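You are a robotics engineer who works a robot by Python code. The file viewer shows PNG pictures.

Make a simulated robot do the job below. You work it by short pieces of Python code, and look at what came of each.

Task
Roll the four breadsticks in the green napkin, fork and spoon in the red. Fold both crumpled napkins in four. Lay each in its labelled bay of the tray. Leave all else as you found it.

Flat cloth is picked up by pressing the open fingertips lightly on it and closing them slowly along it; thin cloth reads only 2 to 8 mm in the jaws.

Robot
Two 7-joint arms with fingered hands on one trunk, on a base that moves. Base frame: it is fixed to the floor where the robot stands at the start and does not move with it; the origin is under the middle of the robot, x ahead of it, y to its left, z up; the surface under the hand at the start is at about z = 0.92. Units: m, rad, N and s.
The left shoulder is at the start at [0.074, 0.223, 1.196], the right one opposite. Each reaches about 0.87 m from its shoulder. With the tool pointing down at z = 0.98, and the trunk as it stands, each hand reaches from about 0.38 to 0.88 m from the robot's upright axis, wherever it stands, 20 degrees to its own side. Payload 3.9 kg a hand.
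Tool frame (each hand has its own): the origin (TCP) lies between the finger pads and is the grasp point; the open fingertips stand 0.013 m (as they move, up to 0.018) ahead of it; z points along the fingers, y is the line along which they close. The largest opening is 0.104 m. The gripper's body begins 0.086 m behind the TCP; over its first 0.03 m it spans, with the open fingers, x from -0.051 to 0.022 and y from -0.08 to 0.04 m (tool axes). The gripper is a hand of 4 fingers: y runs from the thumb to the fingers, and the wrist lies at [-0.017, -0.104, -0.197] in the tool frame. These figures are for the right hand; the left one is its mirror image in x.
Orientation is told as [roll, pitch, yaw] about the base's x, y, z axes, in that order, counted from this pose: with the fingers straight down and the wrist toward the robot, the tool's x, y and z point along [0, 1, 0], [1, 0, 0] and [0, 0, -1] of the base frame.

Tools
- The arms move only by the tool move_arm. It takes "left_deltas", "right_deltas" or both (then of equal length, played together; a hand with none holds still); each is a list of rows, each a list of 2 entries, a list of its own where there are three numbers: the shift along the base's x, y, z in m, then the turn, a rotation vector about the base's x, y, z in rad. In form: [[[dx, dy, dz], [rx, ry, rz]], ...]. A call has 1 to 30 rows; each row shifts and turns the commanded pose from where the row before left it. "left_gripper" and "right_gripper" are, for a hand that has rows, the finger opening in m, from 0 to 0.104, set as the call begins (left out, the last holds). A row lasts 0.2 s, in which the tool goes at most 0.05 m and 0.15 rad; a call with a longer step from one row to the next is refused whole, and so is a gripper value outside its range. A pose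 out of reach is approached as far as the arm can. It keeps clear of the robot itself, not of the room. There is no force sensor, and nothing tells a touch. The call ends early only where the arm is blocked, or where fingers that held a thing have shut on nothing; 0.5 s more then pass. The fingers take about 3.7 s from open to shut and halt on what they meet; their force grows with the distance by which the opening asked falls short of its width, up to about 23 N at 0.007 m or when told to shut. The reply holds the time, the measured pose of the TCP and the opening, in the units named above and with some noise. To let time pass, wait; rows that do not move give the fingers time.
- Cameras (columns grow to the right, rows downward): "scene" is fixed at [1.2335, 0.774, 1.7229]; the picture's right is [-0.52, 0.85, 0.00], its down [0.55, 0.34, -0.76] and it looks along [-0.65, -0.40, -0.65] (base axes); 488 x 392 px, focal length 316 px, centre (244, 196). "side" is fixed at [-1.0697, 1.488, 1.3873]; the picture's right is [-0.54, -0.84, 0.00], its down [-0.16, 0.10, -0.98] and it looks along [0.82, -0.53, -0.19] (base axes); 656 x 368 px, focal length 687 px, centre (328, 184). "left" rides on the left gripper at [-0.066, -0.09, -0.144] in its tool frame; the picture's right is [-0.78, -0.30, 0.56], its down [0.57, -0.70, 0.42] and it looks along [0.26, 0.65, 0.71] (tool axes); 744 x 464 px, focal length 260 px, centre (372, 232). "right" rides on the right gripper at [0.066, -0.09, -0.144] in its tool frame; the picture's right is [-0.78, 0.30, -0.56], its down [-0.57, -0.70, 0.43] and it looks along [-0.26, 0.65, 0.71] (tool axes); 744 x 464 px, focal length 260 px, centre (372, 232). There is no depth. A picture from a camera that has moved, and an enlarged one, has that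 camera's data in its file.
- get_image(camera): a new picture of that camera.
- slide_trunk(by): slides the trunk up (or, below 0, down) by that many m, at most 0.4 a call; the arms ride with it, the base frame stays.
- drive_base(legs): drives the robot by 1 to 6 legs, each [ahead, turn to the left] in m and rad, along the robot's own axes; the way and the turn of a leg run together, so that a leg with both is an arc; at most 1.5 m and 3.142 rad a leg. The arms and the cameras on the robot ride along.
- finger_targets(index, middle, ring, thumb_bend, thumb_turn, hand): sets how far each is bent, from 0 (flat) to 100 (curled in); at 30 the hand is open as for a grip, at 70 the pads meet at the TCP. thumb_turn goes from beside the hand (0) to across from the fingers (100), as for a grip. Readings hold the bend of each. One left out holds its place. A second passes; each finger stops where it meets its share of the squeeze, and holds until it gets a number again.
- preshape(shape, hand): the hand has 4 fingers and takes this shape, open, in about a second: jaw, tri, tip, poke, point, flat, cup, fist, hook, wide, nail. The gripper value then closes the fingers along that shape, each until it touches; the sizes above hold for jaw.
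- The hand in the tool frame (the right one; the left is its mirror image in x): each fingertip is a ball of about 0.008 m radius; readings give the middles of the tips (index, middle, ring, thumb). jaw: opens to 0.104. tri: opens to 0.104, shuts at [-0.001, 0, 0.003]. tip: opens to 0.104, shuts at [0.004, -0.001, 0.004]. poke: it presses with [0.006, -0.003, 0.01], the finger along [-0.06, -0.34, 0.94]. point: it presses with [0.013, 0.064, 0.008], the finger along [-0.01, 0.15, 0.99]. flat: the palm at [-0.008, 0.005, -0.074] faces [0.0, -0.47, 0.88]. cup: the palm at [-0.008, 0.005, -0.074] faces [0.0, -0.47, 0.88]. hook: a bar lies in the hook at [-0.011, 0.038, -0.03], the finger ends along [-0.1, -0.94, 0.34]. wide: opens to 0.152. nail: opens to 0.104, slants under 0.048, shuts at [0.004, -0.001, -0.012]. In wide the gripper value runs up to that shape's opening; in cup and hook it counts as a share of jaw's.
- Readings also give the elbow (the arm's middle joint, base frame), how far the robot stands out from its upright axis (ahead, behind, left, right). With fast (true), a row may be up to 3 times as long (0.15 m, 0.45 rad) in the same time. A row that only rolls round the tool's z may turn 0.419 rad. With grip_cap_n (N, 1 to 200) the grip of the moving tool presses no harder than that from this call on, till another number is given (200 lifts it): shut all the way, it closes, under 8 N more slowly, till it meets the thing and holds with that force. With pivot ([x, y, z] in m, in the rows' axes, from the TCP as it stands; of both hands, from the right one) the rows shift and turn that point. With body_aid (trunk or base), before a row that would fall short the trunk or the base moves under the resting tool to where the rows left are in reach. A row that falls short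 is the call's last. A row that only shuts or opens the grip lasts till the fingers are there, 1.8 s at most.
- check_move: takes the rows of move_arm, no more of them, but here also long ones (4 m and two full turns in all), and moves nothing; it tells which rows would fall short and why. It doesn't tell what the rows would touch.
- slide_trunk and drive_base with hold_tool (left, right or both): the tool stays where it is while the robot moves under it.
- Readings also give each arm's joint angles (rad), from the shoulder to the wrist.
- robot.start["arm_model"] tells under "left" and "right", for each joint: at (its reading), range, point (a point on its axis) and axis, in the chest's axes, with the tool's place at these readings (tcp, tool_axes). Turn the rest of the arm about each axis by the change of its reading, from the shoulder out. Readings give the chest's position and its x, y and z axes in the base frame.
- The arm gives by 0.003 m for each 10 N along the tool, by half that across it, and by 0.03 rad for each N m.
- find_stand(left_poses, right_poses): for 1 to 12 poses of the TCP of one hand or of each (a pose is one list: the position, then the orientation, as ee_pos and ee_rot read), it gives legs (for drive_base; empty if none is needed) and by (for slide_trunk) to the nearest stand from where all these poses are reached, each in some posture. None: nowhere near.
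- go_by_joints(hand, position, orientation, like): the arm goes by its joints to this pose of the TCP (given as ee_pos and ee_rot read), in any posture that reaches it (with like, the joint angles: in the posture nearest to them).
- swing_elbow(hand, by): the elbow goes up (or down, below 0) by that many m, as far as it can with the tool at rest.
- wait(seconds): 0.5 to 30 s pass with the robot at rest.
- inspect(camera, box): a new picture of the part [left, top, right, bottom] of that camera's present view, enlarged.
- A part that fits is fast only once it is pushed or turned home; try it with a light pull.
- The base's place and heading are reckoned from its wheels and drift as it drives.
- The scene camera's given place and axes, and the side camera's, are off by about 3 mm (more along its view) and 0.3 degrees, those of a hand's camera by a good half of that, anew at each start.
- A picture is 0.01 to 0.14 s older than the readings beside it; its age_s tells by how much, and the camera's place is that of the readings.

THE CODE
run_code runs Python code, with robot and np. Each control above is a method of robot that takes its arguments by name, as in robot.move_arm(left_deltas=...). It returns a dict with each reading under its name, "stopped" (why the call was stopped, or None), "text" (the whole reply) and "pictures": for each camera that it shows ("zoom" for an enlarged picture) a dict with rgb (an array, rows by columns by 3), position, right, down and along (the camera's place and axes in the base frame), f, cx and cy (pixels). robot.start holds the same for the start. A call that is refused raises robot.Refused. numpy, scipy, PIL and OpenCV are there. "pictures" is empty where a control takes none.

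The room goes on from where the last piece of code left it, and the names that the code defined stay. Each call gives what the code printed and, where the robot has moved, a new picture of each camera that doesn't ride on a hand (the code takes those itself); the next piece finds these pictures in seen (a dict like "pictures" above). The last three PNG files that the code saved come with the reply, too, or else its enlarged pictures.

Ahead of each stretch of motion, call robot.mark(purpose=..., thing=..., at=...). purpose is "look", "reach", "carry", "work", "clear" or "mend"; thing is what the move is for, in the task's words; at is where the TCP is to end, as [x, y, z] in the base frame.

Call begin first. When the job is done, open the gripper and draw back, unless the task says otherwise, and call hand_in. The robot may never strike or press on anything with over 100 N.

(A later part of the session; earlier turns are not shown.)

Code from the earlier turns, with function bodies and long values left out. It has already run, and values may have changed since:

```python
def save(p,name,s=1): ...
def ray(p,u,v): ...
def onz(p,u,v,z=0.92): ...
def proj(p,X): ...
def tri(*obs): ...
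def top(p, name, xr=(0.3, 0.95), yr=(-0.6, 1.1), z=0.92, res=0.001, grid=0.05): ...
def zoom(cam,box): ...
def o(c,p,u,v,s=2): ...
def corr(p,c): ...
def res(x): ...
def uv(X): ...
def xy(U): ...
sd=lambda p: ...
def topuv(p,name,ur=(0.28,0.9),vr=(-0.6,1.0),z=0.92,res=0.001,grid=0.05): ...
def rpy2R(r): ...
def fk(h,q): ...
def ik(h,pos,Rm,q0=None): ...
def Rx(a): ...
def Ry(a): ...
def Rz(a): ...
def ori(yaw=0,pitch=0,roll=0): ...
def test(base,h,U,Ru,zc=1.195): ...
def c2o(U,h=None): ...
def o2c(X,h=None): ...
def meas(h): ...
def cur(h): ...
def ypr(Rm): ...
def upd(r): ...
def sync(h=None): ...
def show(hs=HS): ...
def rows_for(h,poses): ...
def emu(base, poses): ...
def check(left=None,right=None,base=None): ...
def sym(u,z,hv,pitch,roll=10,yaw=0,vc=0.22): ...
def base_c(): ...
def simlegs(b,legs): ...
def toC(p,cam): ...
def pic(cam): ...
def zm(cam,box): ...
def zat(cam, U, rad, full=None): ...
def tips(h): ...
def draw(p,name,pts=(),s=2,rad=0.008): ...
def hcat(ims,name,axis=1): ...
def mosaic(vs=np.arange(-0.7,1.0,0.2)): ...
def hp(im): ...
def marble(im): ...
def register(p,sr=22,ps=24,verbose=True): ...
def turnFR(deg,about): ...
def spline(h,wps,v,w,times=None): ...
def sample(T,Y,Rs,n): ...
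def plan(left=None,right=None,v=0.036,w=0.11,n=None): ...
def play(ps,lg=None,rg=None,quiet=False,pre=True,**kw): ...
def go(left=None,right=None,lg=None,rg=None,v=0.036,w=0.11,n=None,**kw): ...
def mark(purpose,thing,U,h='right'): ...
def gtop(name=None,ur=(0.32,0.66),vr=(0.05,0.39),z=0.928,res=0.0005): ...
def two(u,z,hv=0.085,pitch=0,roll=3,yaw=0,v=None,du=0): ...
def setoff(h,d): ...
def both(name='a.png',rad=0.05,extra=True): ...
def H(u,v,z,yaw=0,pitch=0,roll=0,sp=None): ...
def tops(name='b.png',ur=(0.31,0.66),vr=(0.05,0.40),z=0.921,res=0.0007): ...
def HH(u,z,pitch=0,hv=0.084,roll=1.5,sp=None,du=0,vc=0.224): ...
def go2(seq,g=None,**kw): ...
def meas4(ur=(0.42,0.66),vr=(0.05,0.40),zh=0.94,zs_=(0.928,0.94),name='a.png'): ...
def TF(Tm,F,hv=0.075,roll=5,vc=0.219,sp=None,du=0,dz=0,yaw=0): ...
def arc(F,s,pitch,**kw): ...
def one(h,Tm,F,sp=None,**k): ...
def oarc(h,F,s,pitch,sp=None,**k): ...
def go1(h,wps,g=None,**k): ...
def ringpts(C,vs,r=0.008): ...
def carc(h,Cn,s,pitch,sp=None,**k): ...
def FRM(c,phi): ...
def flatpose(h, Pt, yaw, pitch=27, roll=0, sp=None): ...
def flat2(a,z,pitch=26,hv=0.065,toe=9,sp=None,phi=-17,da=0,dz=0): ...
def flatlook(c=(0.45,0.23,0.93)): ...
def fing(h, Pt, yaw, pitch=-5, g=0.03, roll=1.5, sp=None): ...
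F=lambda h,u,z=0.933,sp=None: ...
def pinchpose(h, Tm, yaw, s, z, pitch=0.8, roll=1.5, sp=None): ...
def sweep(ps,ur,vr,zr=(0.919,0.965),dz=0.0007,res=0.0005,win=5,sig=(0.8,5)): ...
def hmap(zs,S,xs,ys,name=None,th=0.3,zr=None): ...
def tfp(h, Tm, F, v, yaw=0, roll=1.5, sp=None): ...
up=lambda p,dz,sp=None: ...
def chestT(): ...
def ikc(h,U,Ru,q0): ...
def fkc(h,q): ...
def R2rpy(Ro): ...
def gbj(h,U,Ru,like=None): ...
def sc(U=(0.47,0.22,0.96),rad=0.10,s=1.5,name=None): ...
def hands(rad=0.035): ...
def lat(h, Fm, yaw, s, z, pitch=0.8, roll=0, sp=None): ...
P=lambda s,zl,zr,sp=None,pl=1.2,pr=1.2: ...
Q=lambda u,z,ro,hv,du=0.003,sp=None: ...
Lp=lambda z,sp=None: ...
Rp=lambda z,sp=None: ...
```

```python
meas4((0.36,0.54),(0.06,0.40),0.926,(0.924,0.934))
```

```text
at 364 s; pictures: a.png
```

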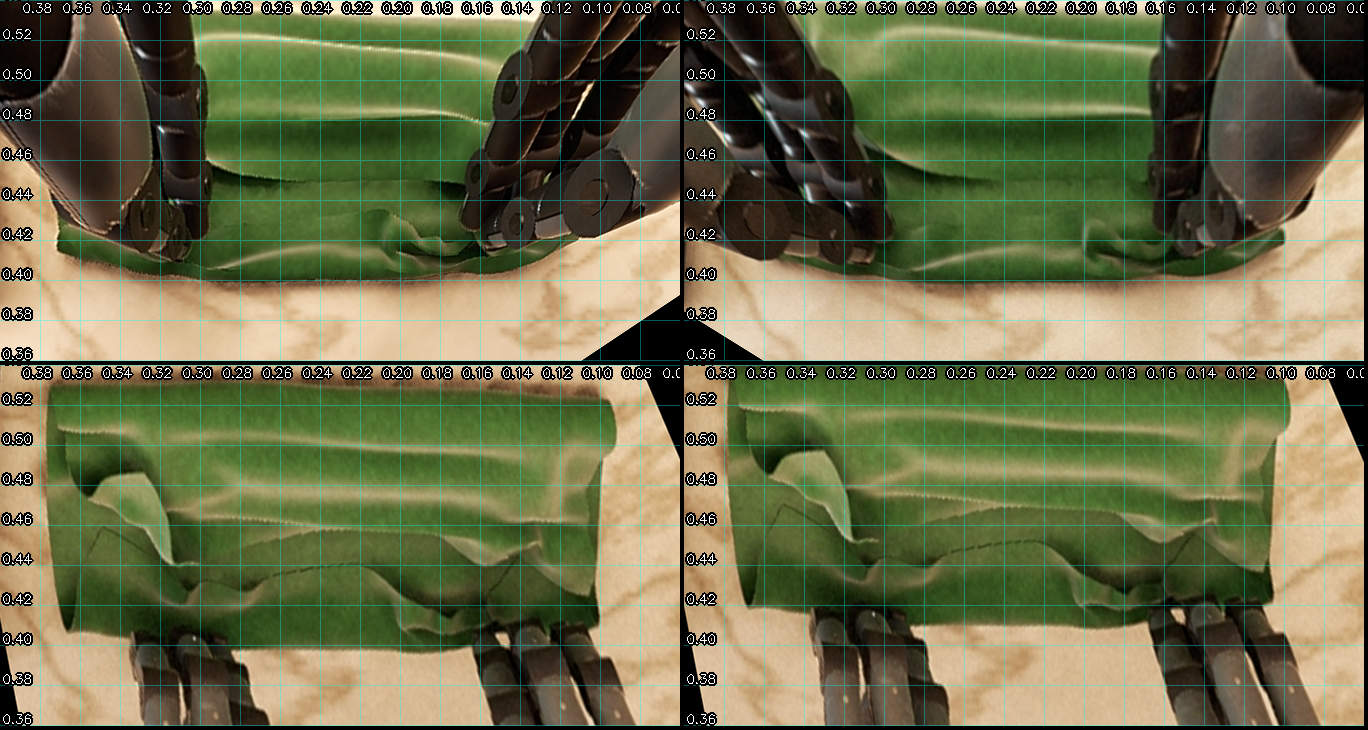

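```python
mark('reach','green napkin',(0.42,0.145,0.93))
s=0.056
FL=(0.417,0.303); FR_=(0.416,0.172)
Ll=lambda z,s=s,sp=None:lat('left',FL,-95,s,z,0.8,0,sp)
Rl=lambda z,s=s,sp=None:lat('right',FR_,95,s,z,0.8,0,sp)
seq=[(H(0.415,0.315,0.972,-25,1,0),H(0.415,0.148,0.972,27,1,0)),(H(0.418,0.328,0.978,-65,1,0),H(0.418,0.144,0.978,66,1,0)),(Ll(0.958),Rl(0.958))]
go2(seq,g=s-0.0165,quiet=True); show()
print(tips('left').round(4)); print(tips('right').round(4))
meas4((0.36,0.54),(0.06,0.40),0.928,(0.924,0.934))
hcat([hands(0.05)],'b.png')
```

```text
left t=367.2 [0.4195 0.3308 0.9571] [-95.    0.9   0.1] err [ 0.  -0.1 -0.9] w 0.0397 bend [54.0, 55.0, 55.0, 54.0, 100.0] q [ 0.88  1.02 -0.76  1.87  1.8  -1.26 -0.79] elb [0.17 0.66 1.13]
right t=367.2 [0.4185 0.1447 0.9584] [95.1  1.   0. ] err [0.1 0.6 0.4] w 0.0397 bend [54.0, 54.0, 55.0, 54.0, 100.0] q [ 0.72  0.77 -0.53  1.87  1.56 -1.47 -0.7 ] elb [ 0.17 -0.16  1.06]
[[0.4082 0.3032 0.9532]
 [0.4281 0.3026 0.9534]
 [0.4492 0.3003 0.9579]
 [0.4215 0.3598 0.9537]]
[[0.4069 0.1718 0.9551]
 [0.427  0.1735 0.9555]
 [0.4483 0.1753 0.959 ]
 [0.4209 0.1163 0.9549]]
at 367 s; pictures: scene, side, a.png, b.png
```

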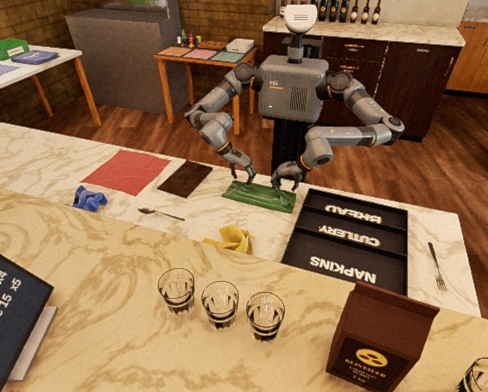

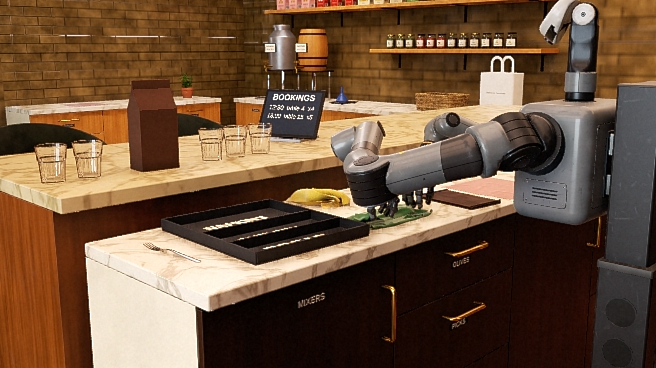

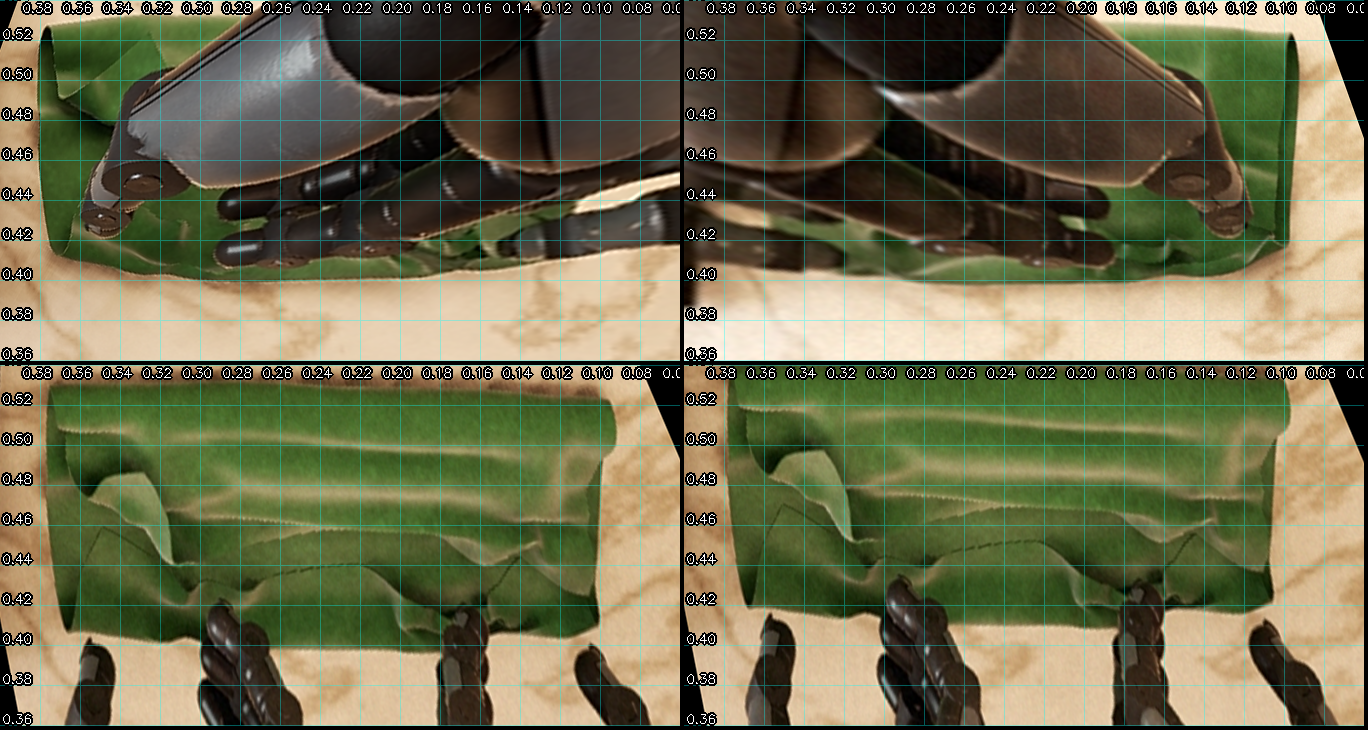

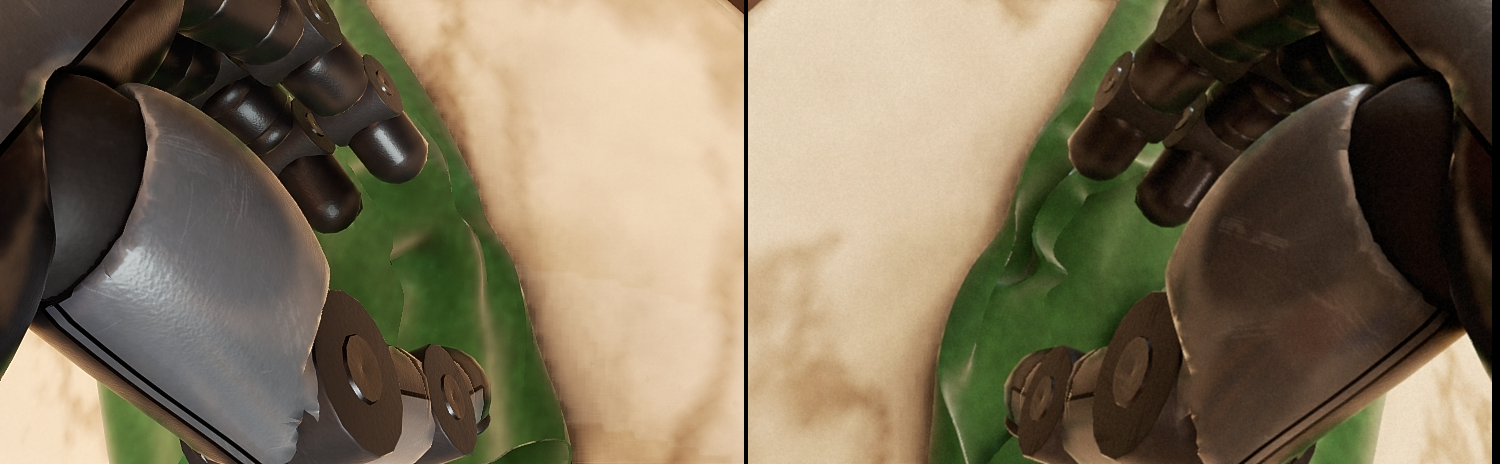

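```python
FL=(0.420,0.303); FR_=(0.417,0.176)
go2([(Ll(0.945),Rl(0.946)),(Ll(0.931),Rl(0.932))],v=0.009,quiet=True); show()
print(tips('left').round(4)); print(tips('right').round(4))
hcat([hands(0.04),hcat([sc((0.45,0.235,0.94),0.10,1.5),draw(zat('side',(0.42,0.235,0.93),0.06),None,[],1.1)],None)],'a.png',0)
```

```text
left t=368.4 [0.4221 0.3306 0.9342] [-94.9   0.7   0.3] err [-0.3 -0.3  3.2] w 0.0401 bend [54.0, 55.0, 55.0, 53.0, 100.0] q [ 0.85  1.   -0.79  1.84  1.76 -1.23 -0.82] elb [0.17 0.66 1.12]
right t=368.4 [0.4185 0.1482 0.9325] [94.8  1.   0. ] err [-1.   0.   0.5] w 0.0397 bend [54.0, 54.0, 55.0, 54.0, 100.0] q [ 0.69  0.75 -0.56  1.86  1.52 -1.44 -0.73] elb [ 0.17 -0.15  1.05]
[[0.4109 0.303  0.9302]
 [0.4308 0.3024 0.9305]
 [0.4519 0.3002 0.935 ]
 [0.424  0.3596 0.9308]]
[[0.4069 0.1753 0.9292]
 [0.4271 0.1769 0.9296]
 [0.4484 0.1787 0.9331]
 [0.4208 0.1198 0.929 ]]
at 369 s; pictures: scene, side, a.png
```

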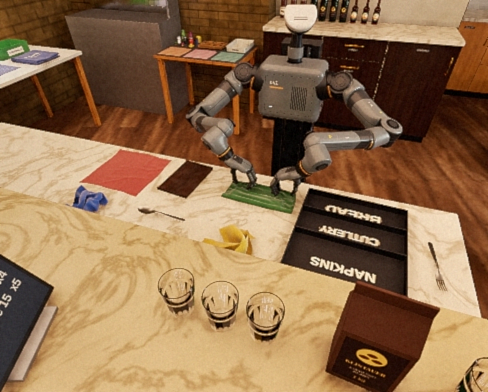

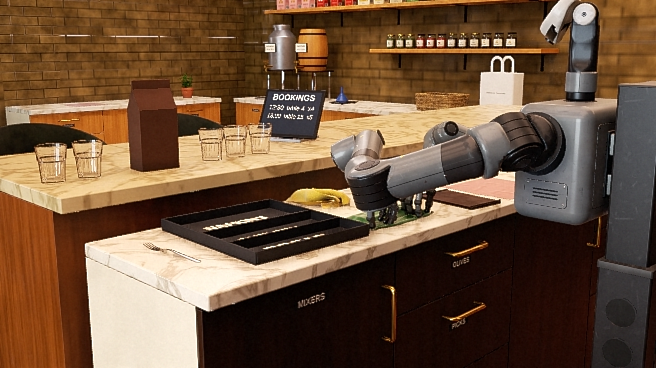

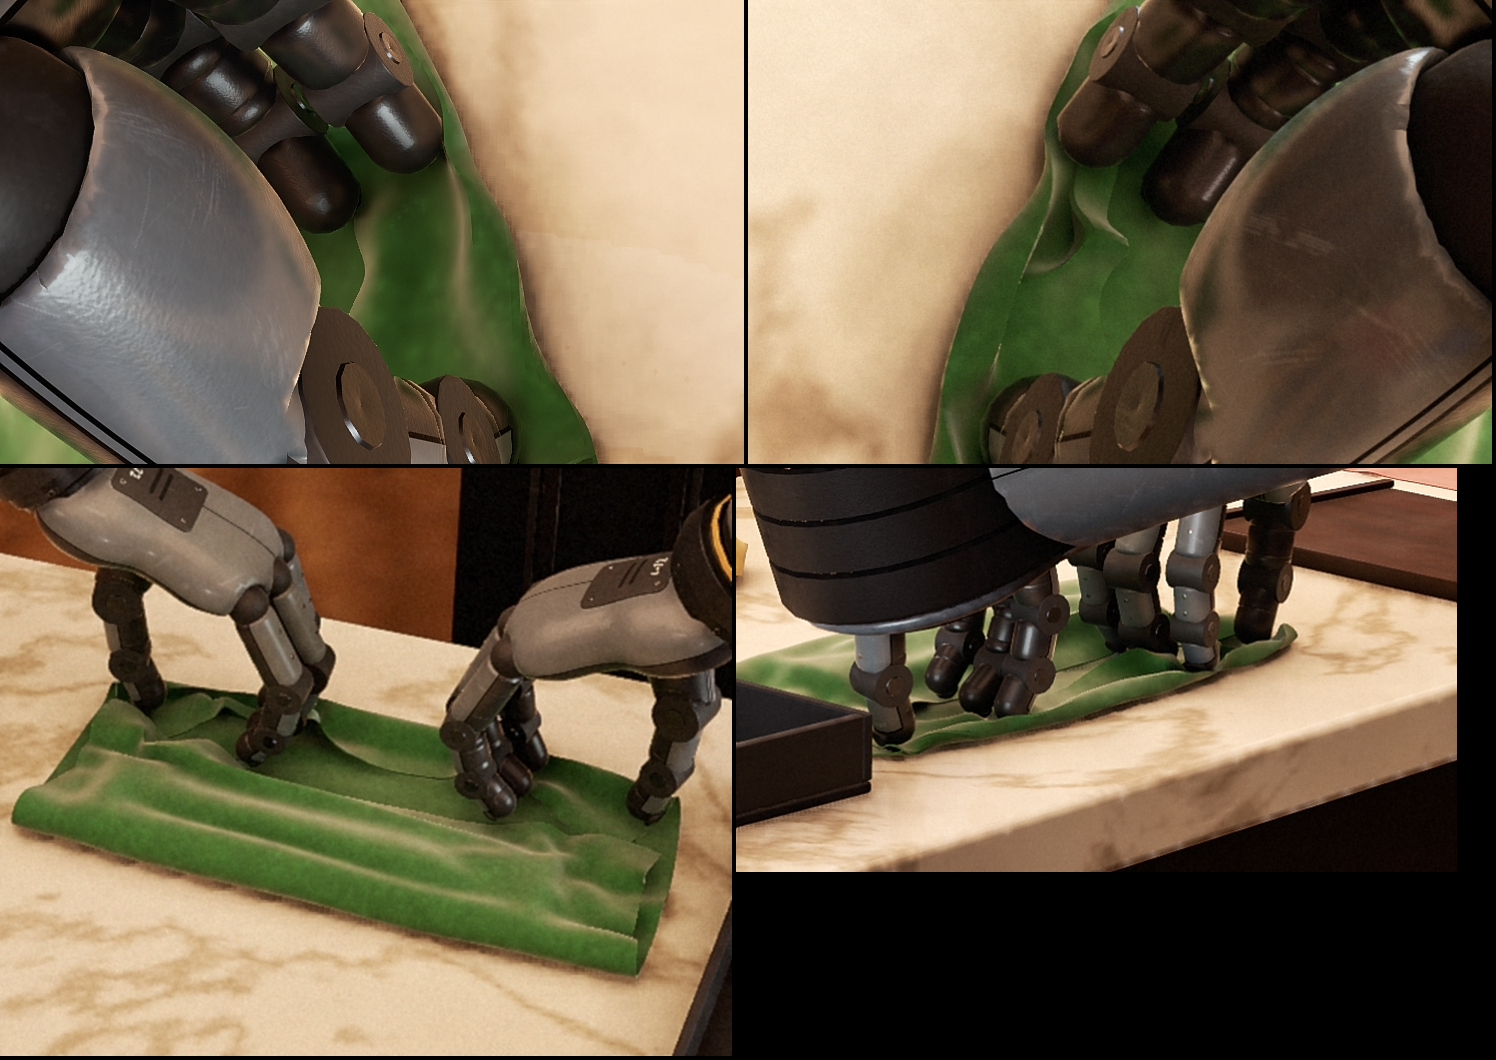

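```python
go2([(Ll(0.9315),Rl(0.930))],quiet=True); show()
go2([(Ll(0.9315,0.024),Rl(0.930,0.024))],g=0.0,n=7,grip_cap_n=20,quiet=True); show()
print(tips('left').round(4)); print(tips('right').round(4))
hcat([hands(0.04),hcat([sc((0.45,0.235,0.94),0.10,1.5),draw(zat('side',(0.42,0.235,0.93),0.06),None,[],1.1)],None)],'a.png',0)
```

```text
left t=369.4 [0.4218 0.3308 0.9347] [-94.9   0.6   0.4] err [-0.6 -0.1  3.2] w 0.0376 bend [55.0, 55.0, 55.0, 56.0, 100.0] q [ 0.86  1.   -0.79  1.84  1.76 -1.23 -0.81] elb [0.17 0.66 1.12]
right t=369.4 [0.419  0.1481 0.9327] [94.8  0.7 -0.2] err [-0.5  0.   2.7] w 0.0378 bend [55.0, 54.0, 55.0, 57.0, 100.0] q [ 0.7   0.75 -0.56  1.85  1.52 -1.44 -0.73] elb [ 0.17 -0.15  1.05]
left t=371.4 [0.4208 0.3151 0.9343] [-94.9   0.6   0.3] err [-0.3  0.2  2.8] w 0.0 bend [70.0, 71.0, 71.0, 70.0, 100.0] q [ 0.87  0.96 -0.81  1.85  1.74 -1.23 -0.78] elb [0.18 0.65 1.12]
right t=371.4 [0.4164 0.164  0.9331] [94.8  0.8 -0.1] err [-1.7 -0.1  3.1] w 0.0 bend [69.0, 71.0, 72.0, 70.0, 100.0] q [ 0.71  0.72 -0.58  1.86  1.5  -1.43 -0.7 ] elb [ 0.17 -0.15  1.05]
[[0.4132 0.3123 0.9305]
 [0.4308 0.3118 0.9303]
 [0.4493 0.3115 0.9338]
 [0.4233 0.3275 0.9299]]
[[0.4092 0.1663 0.9289]
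 [0.4272 0.1666 0.9289]
 [0.4455 0.1667 0.932 ]
 [0.4184 0.1531 0.9295]]
at 372 s; pictures: scene, side, a.png
```

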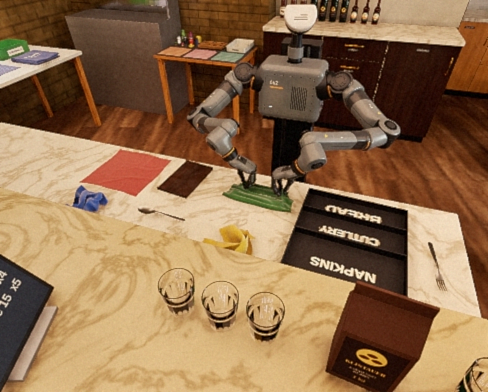

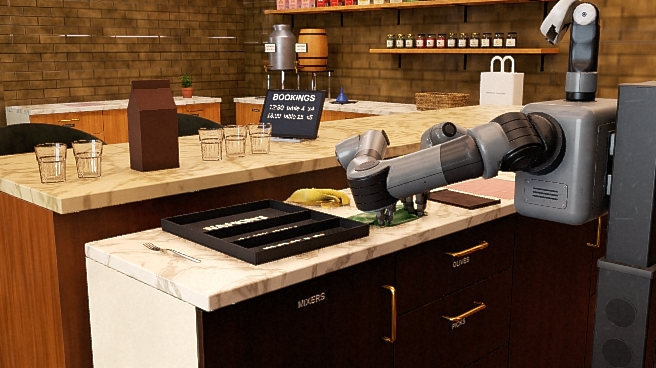

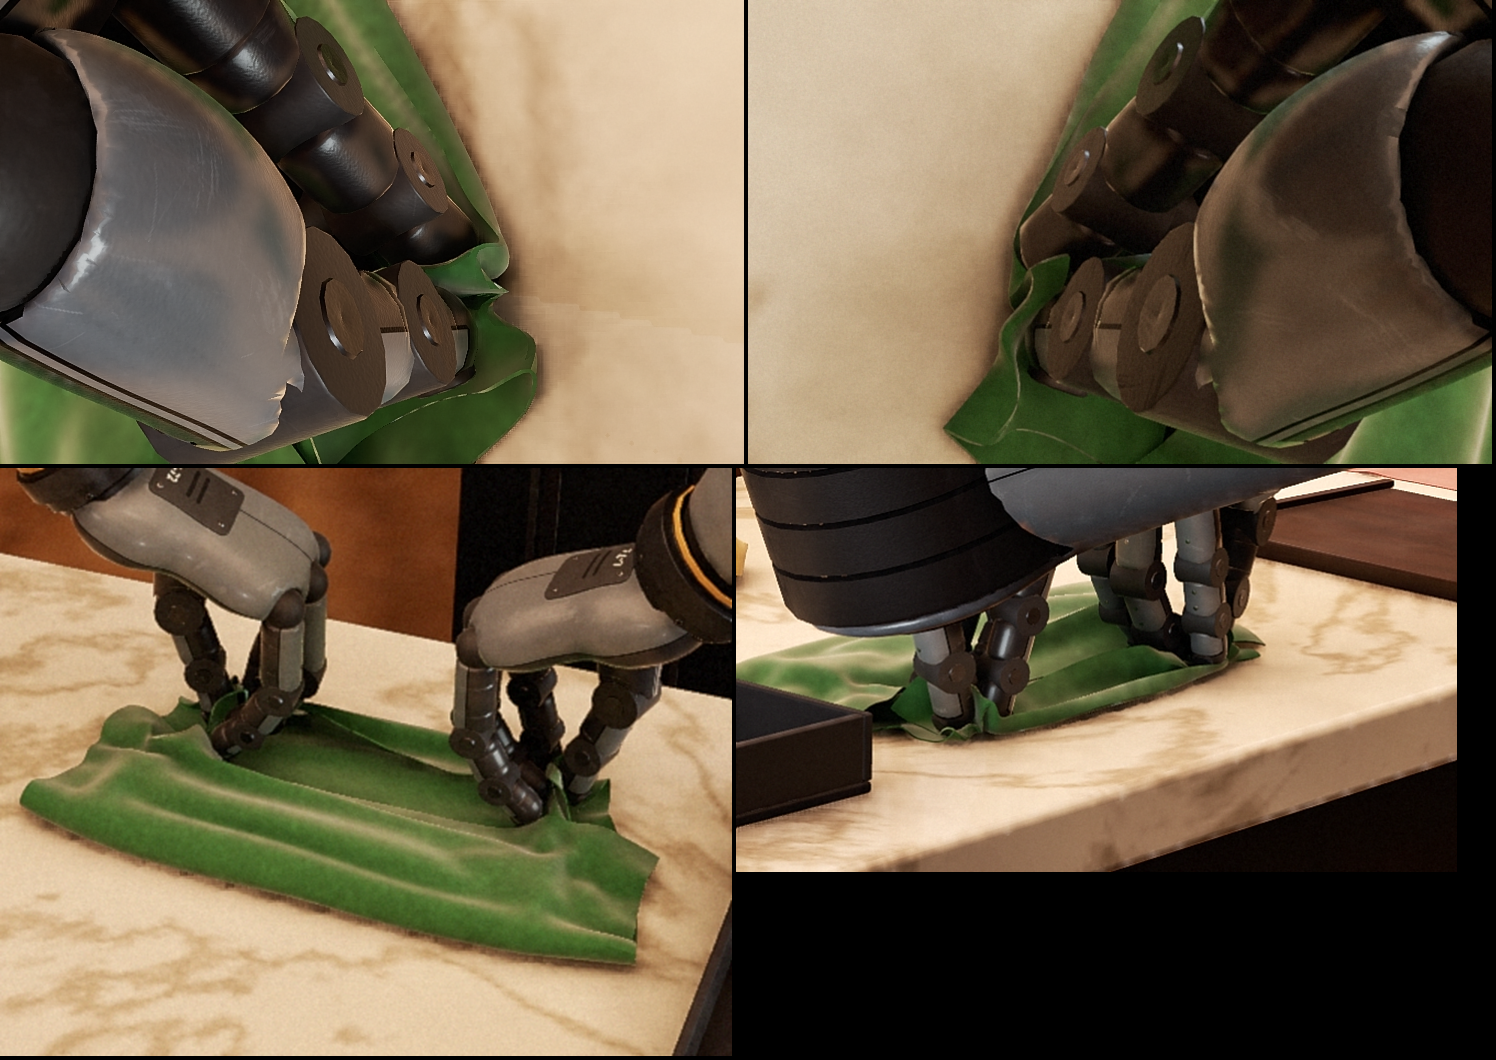

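```python
Q2=lambda u,z,ro,hv=0.0765,yw=93,sp=None:(H(u+0.0015,0.2395+hv,z,-yw,1,ro,sp),H(u-0.0015,0.2395-hv,z,yw,1,-ro,sp))
mark('work','green napkin',(0.47,0.163,0.985))
go2([Q2(0.425,0.952,0),Q2(0.443,0.974,-4),Q2(0.468,0.984,-8)],v=0.014,quiet=True); show()
both('a.png',0.06)
```

```text
left t=373.9 [0.4698 0.3156 0.9832] [-93.    0.9  -7.7] err [ 0.3 -0.4 -0.8] w 0.0 bend [70.0, 71.0, 72.0, 70.0, 100.0] q [ 1.06  0.83 -0.78  1.51  1.86 -1.44 -0.78] elb [0.22 0.61 1.14]
right t=373.9 [0.4665 0.1633 0.9838] [93.1  1.   7.8] err [ 0.   0.3 -0.2] w 0.0 bend [70.0, 71.0, 72.0, 70.0, 100.0] q [ 0.94  0.63 -0.56  1.53  1.63 -1.58 -0.7 ] elb [ 0.22 -0.11  1.09]
at 375 s; pictures: scene, side, a.png, b.png
```

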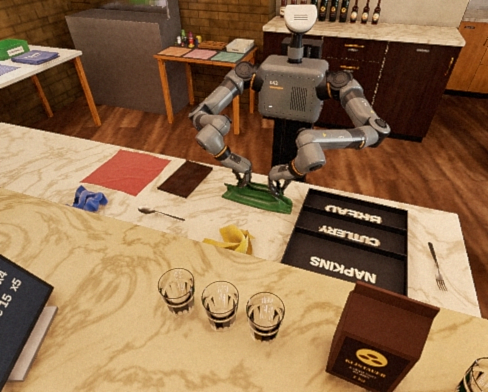

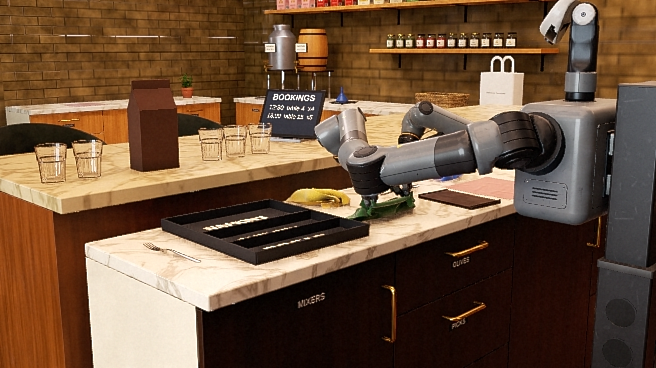

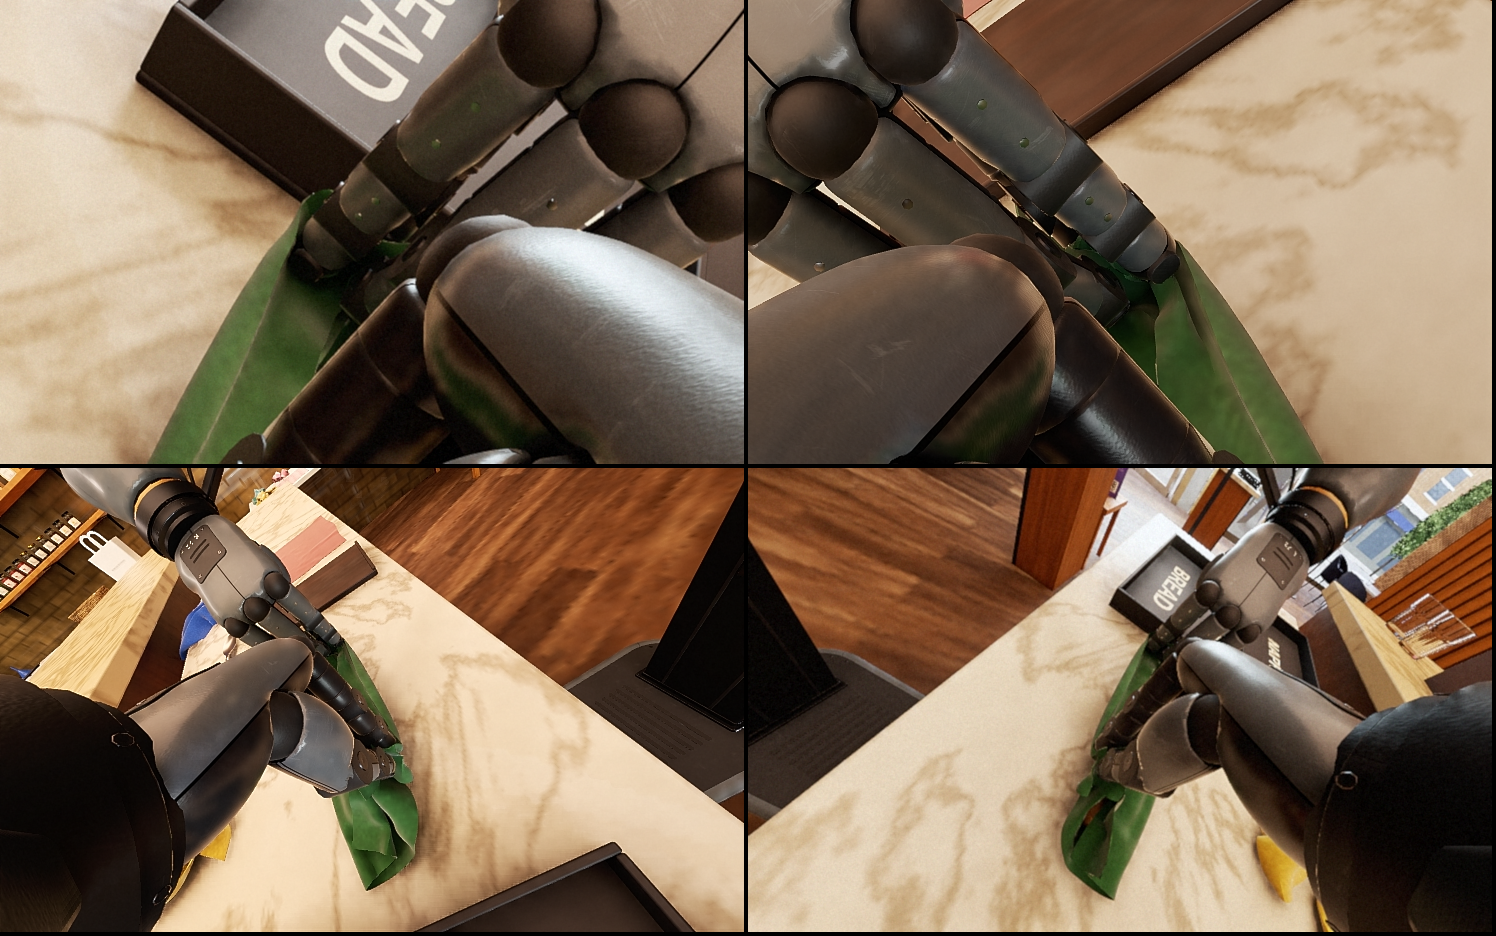

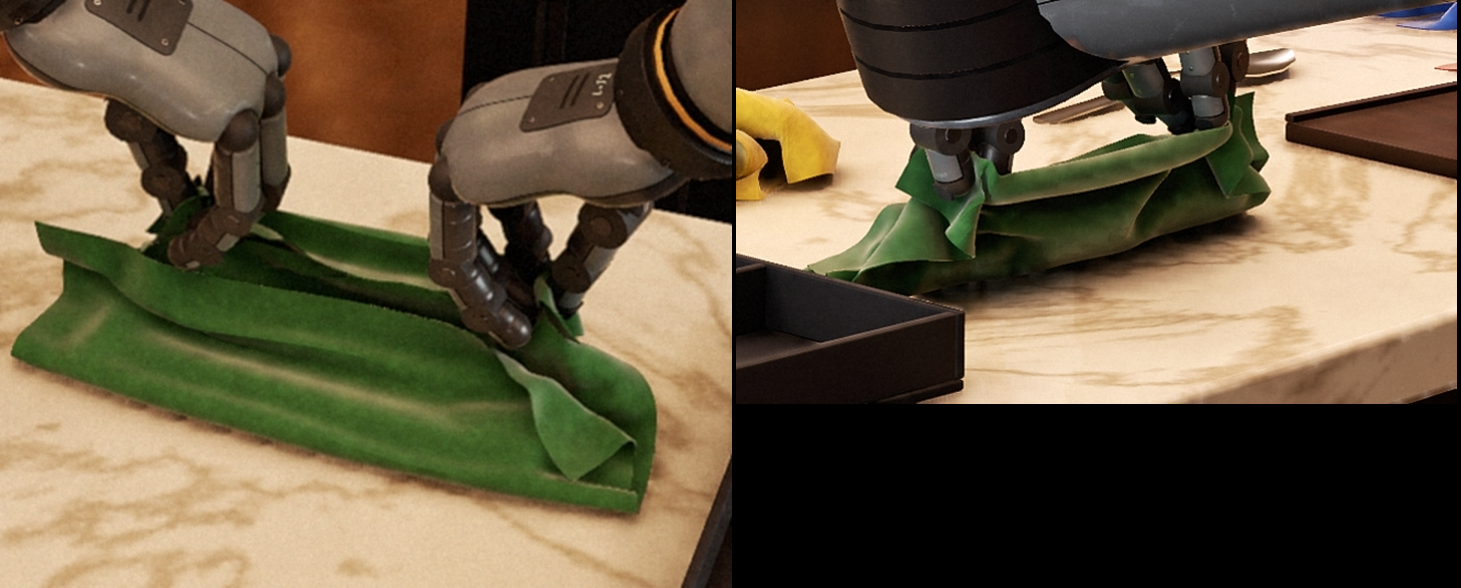

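```python
mark('work','green napkin',(0.545,0.163,0.962))
go2([Q2(0.495,0.978,-10),Q2(0.522,0.970,-14),Q2(0.545,0.962,-18)],v=0.012,quiet=True); show()
both('a.png',0.06)
```

```text
NOT MOVED: left hand would fall short: row 7 (row 7: the arm is stretched; short by 0.005 m and 0.017 rad; no clear posture reaches the last pose from here; it does with the base 0.1 m ahead and 0.0 to the left; it does with the tool turned by [0.052, -0.262, 0.0] rad about the base axes; with body_aid the robot looks for a place from which the rows are in reach)
right hand would fall short: row 7 (row 7: the arm is stretched; short by 0.004 m and 0.017 rad; the last pose is in reach with the trunk moved by -0.05 m; with body_aid the robot looks for a place from which the rows are in reach)
left fingertips at the last pose, as now bent (base frame): [[0.459, 0.428, 0.962], [0.476, 0.431, 0.956], [0.494, 0.436, 0.955], [0.465, 0.444, 0.96]]
right fingertips at the last pose, as now bent (base frame): [[0.488, 0.285, 0.964], [0.504, 0.289, 0.958], [0.522, 0.292, 0.956], [0.499, 0.275, 0.961]]
Traceback (most recent call last):
  File "code153", line 2, in <module>
    go2([Q2(0.495,0.978,-10),Q2(0.522,0.970,-14),Q2(0.545,0.962,-18)],v=0.012,quiet=True); show()
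    ~~~^^^^^^^^^^^^^^^^^^^^^^^^^^^^^^^^^^^^^^^^^^^^^^^^^^^^^^^^^^^^^^^^^^^^^^^^^^^^^^^^^^
  File "code39", line 2, in go2
    try: return go([s[0] for s in seq],[s[1] for s in seq],lg=g,rg=g,**kw)
                ~~^^^^^^^^^^^^^^^^^^^^^^^^^^^^^^^^^^^^^^^^^^^^^^^^^^^^^^^^
  File "code13", line 48, in go
    return play(plan(left,right,v,w,n),lg,rg,**kw)
  File "code13", line 34, in play
    print('NOT MOVED:',c['text']); raise RuntimeError('reach')
                                   ^^^^^^^^^^^^^^^^^^^^^^^^^^^
RuntimeError: reach
at 375 s; pictures: scene, side
```

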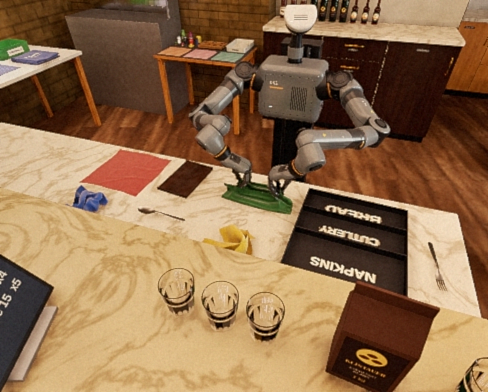

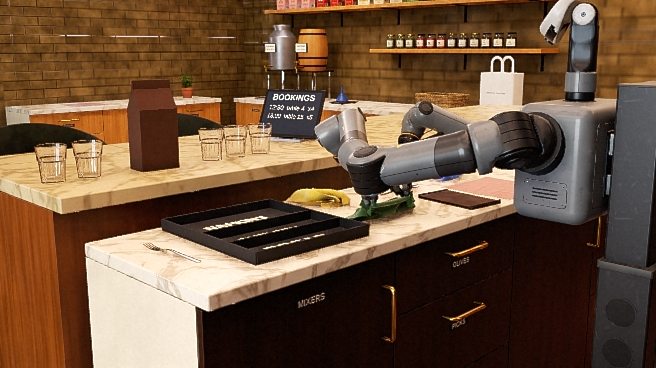

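```python
go2([Q2(0.495,0.978,-7,yw=91),Q2(0.522,0.970,-5,yw=89),Q2(0.545,0.961,-3,yw=87)],v=0.012,quiet=True); show()
both('a.png',0.06)
```

```text
left t=380.0 [0.5466 0.3161 0.9609] [-87.    1.3  -2.9] err [ 0.1  0.1 -0.1] w 0.0 bend [70.0, 71.0, 72.0, 70.0, 100.0] q [ 1.15  0.68 -0.83  1.19  1.78 -1.35 -0.91] elb [0.24 0.56 1.14]
right t=380.0 [0.5434 0.1626 0.9605] [87.   1.2  3. ] err [-0.1 -0.4 -0.5] w 0.0 bend [70.0, 71.0, 72.0, 70.0, 100.0] q [ 1.05  0.53 -0.6   1.22  1.52 -1.47 -0.83] elb [ 0.24 -0.07  1.1 ]
at 381 s; pictures: scene, side, a.png, b.png
```

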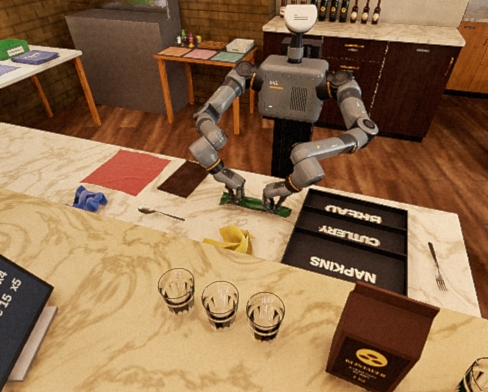

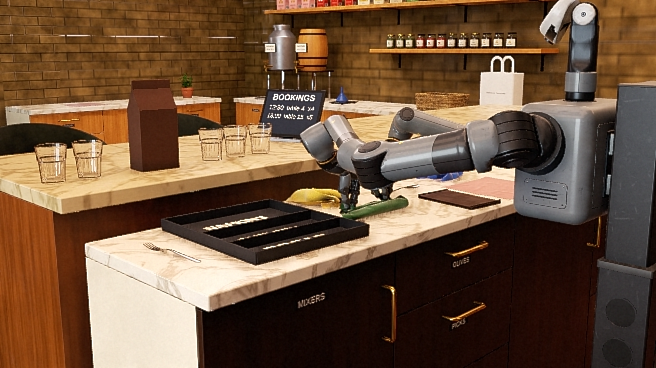

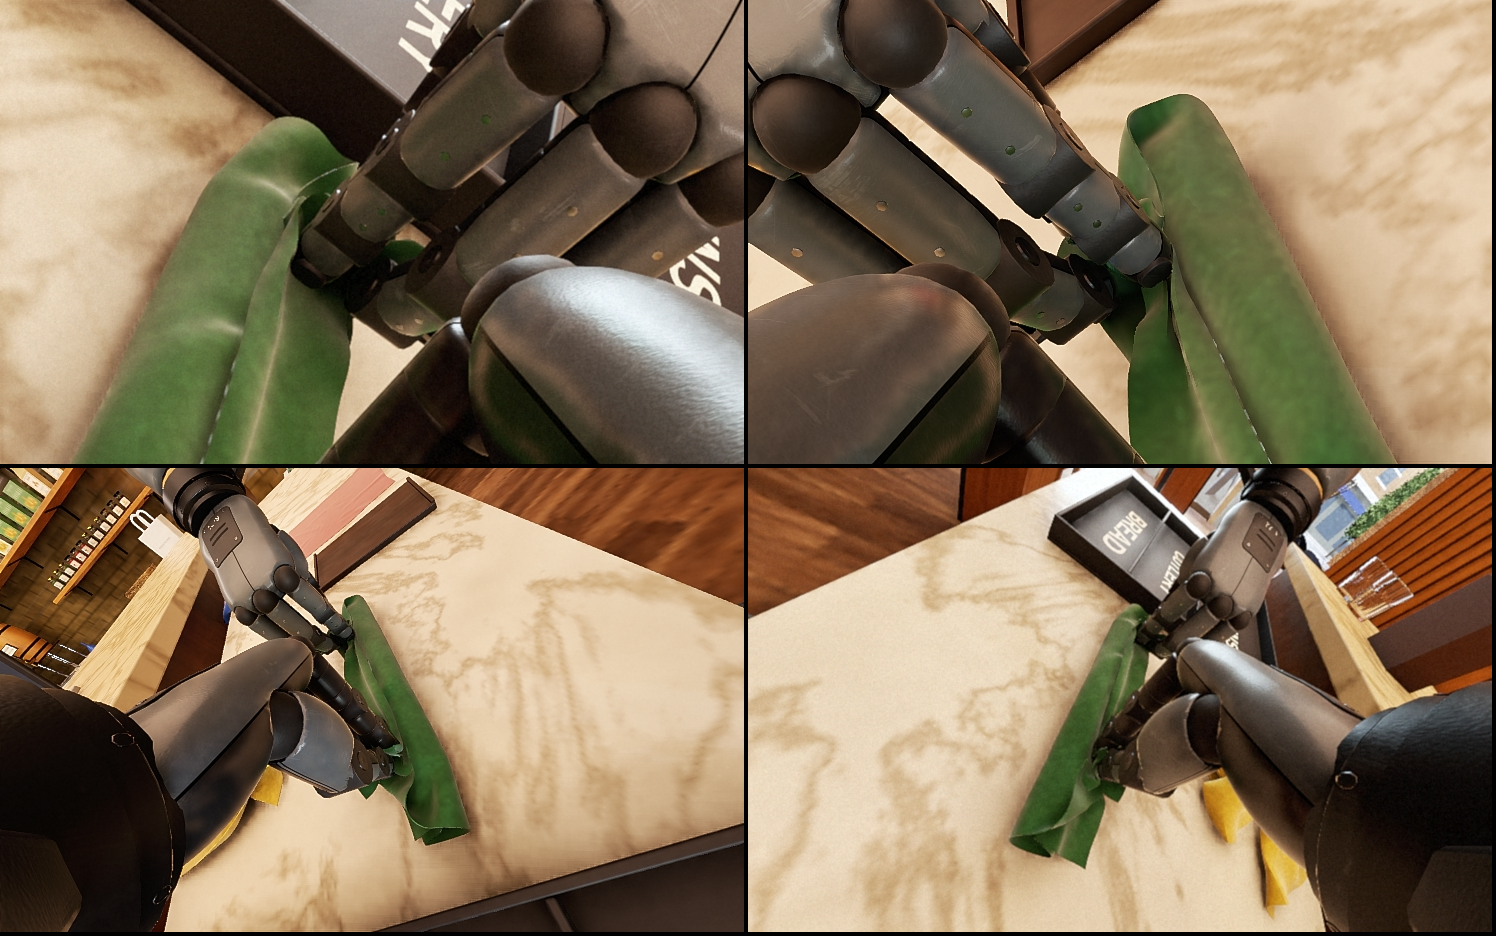

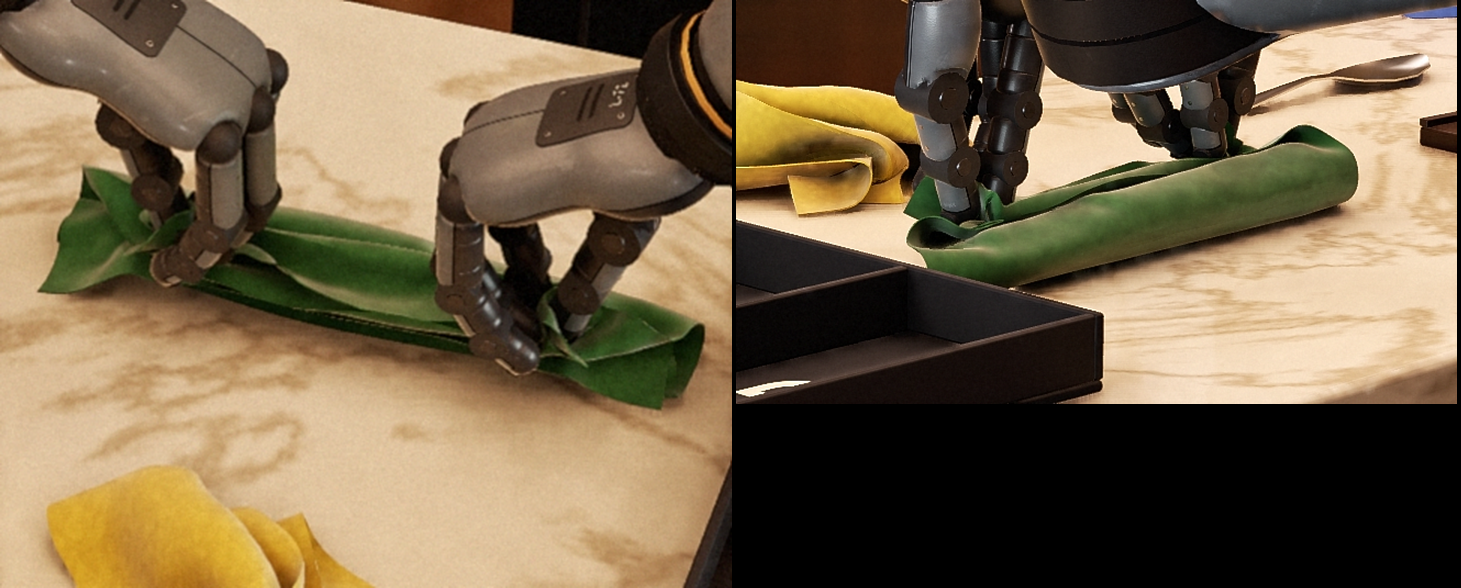

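```python
l,r_=pic('left'),pic('right')
hcat([hcat([draw(zat('left',(0.525,0.36,0.935),0.035,l),None,[],1),draw(zat('right',(0.525,0.115,0.935),0.035,r_),None,[],1)],None),hcat([sc((0.54,0.31,0.935),0.06,1.5),sc((0.54,0.17,0.935),0.06,1.5)],None)],'a.png',0)
meas4((0.46,0.60),(0.06,0.40),0.935,(0.922,0.94),'b.png')
```

```text
at 385 s; pictures: a.png, b.png
```

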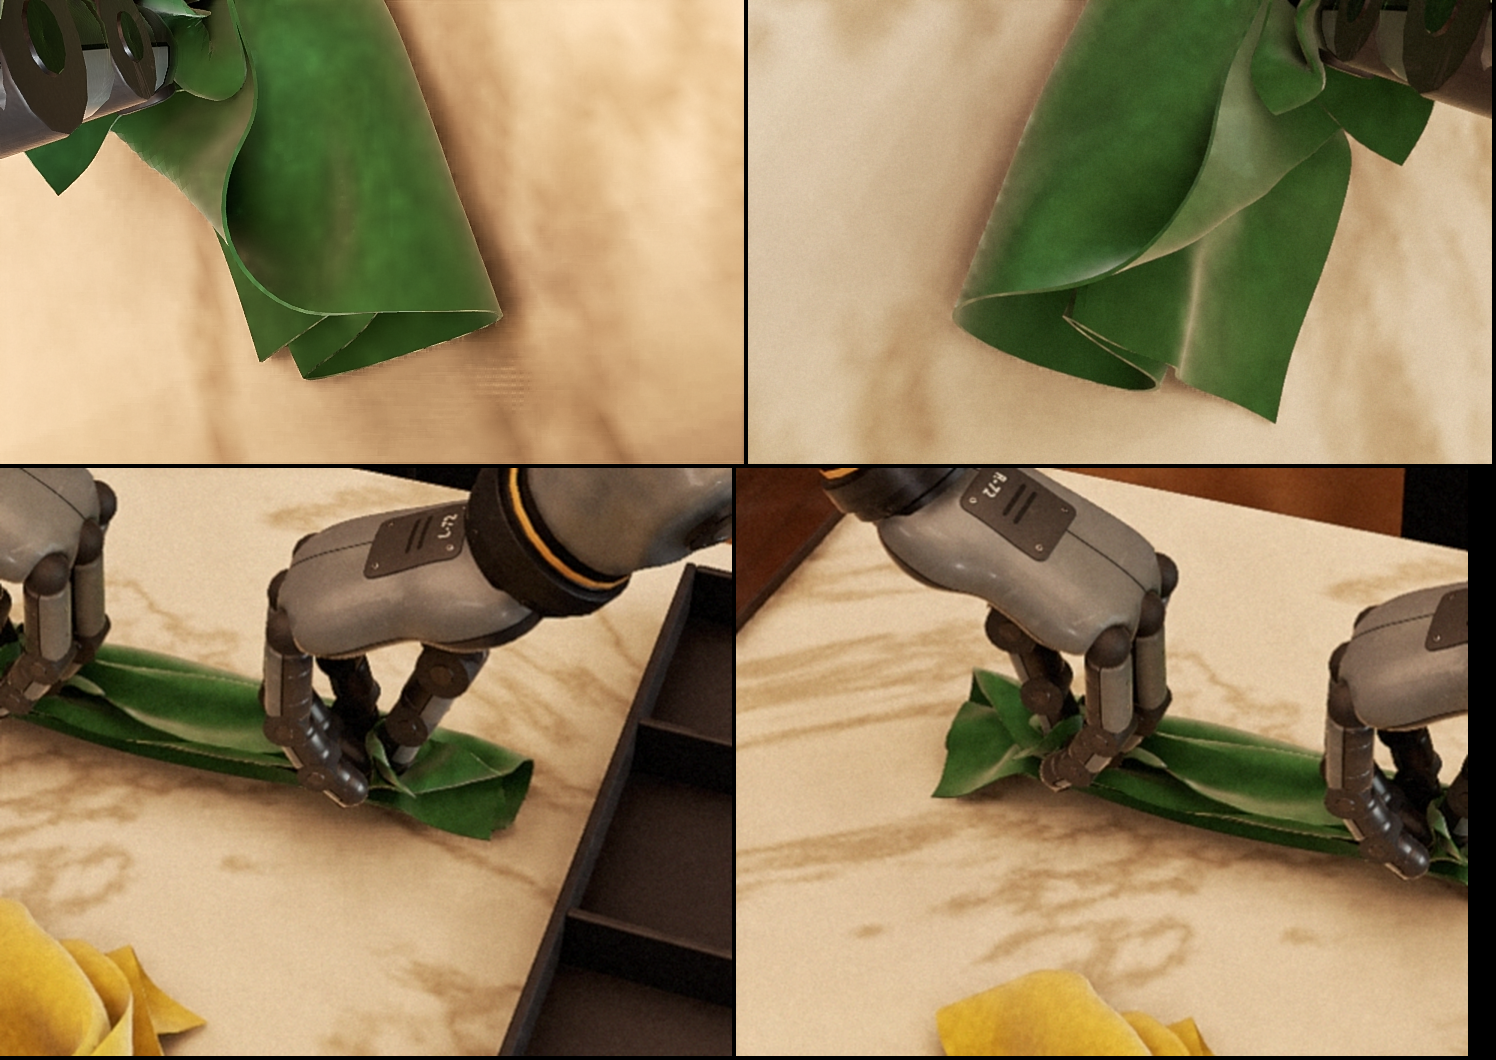

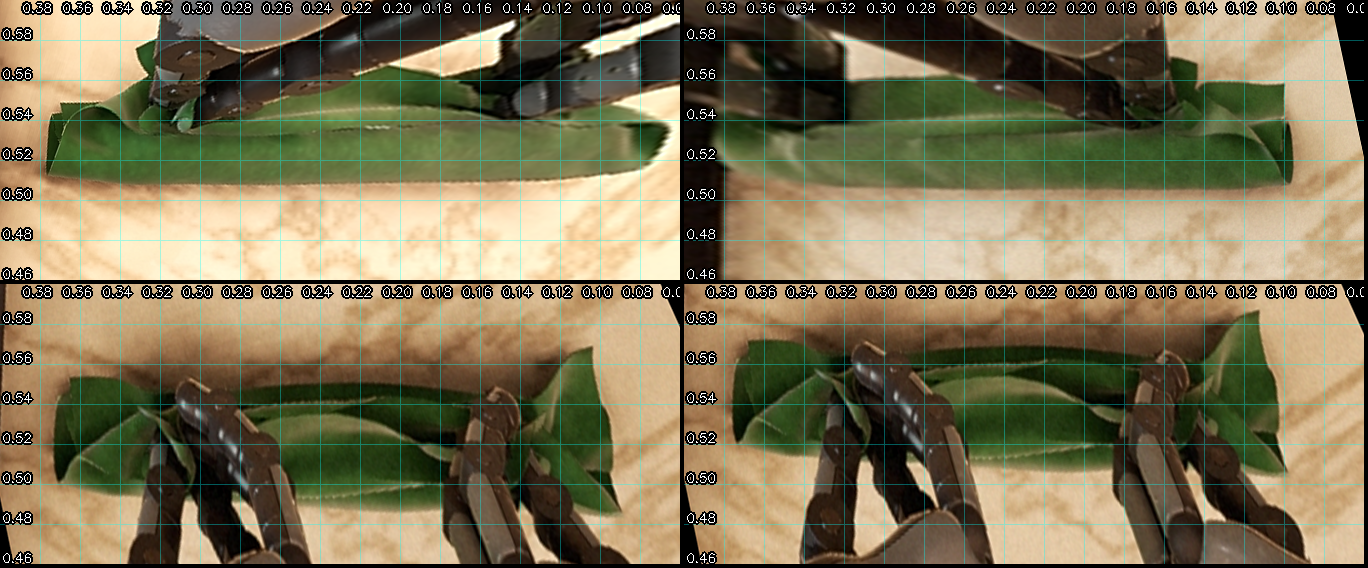

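```python
mark('work','green napkin',(0.578,0.163,0.942))
go2([Q2(0.563,0.954,-1,0.078,yw=86),Q2(0.579,0.942,1,0.079,yw=85)],v=0.009,quiet=True); show()
l,r_=pic('left'),pic('right')
hcat([hcat([draw(zat('left',(0.545,0.345,0.935),0.045,l),None,[],1),draw(zat('right',(0.545,0.13,0.935),0.045,r_),None,[],1)],None),hcat([sc((0.56,0.235,0.935),0.1,1.5),draw(zat('side',(0.55,0.235,0.94),0.06),None,[],1.1)],None)],'a.png',0)
meas4((0.48,0.62),(0.06,0.40),0.935,(0.922,0.94),'b.png')
```

```text
left t=387.0 [0.5802 0.3189 0.9415] [-85.1   1.1   1.4] err [-0.3  0.4 -0.5] w 0.0 bend [70.0, 71.0, 72.0, 70.0, 100.0] q [ 1.17  0.61 -0.84  1.04  1.72 -1.28 -1.  ] elb [0.25 0.54 1.14]
right t=387.0 [0.5778 0.1607 0.9414] [84.9  0.8 -0.9] err [ 0.3  0.2 -0.6] w 0.0 bend [70.0, 71.0, 72.0, 70.0, 100.0] q [ 1.09  0.48 -0.62  1.06  1.47 -1.39 -0.93] elb [ 0.25 -0.05  1.11]
at 388 s; pictures: scene, side, a.png, b.png
```

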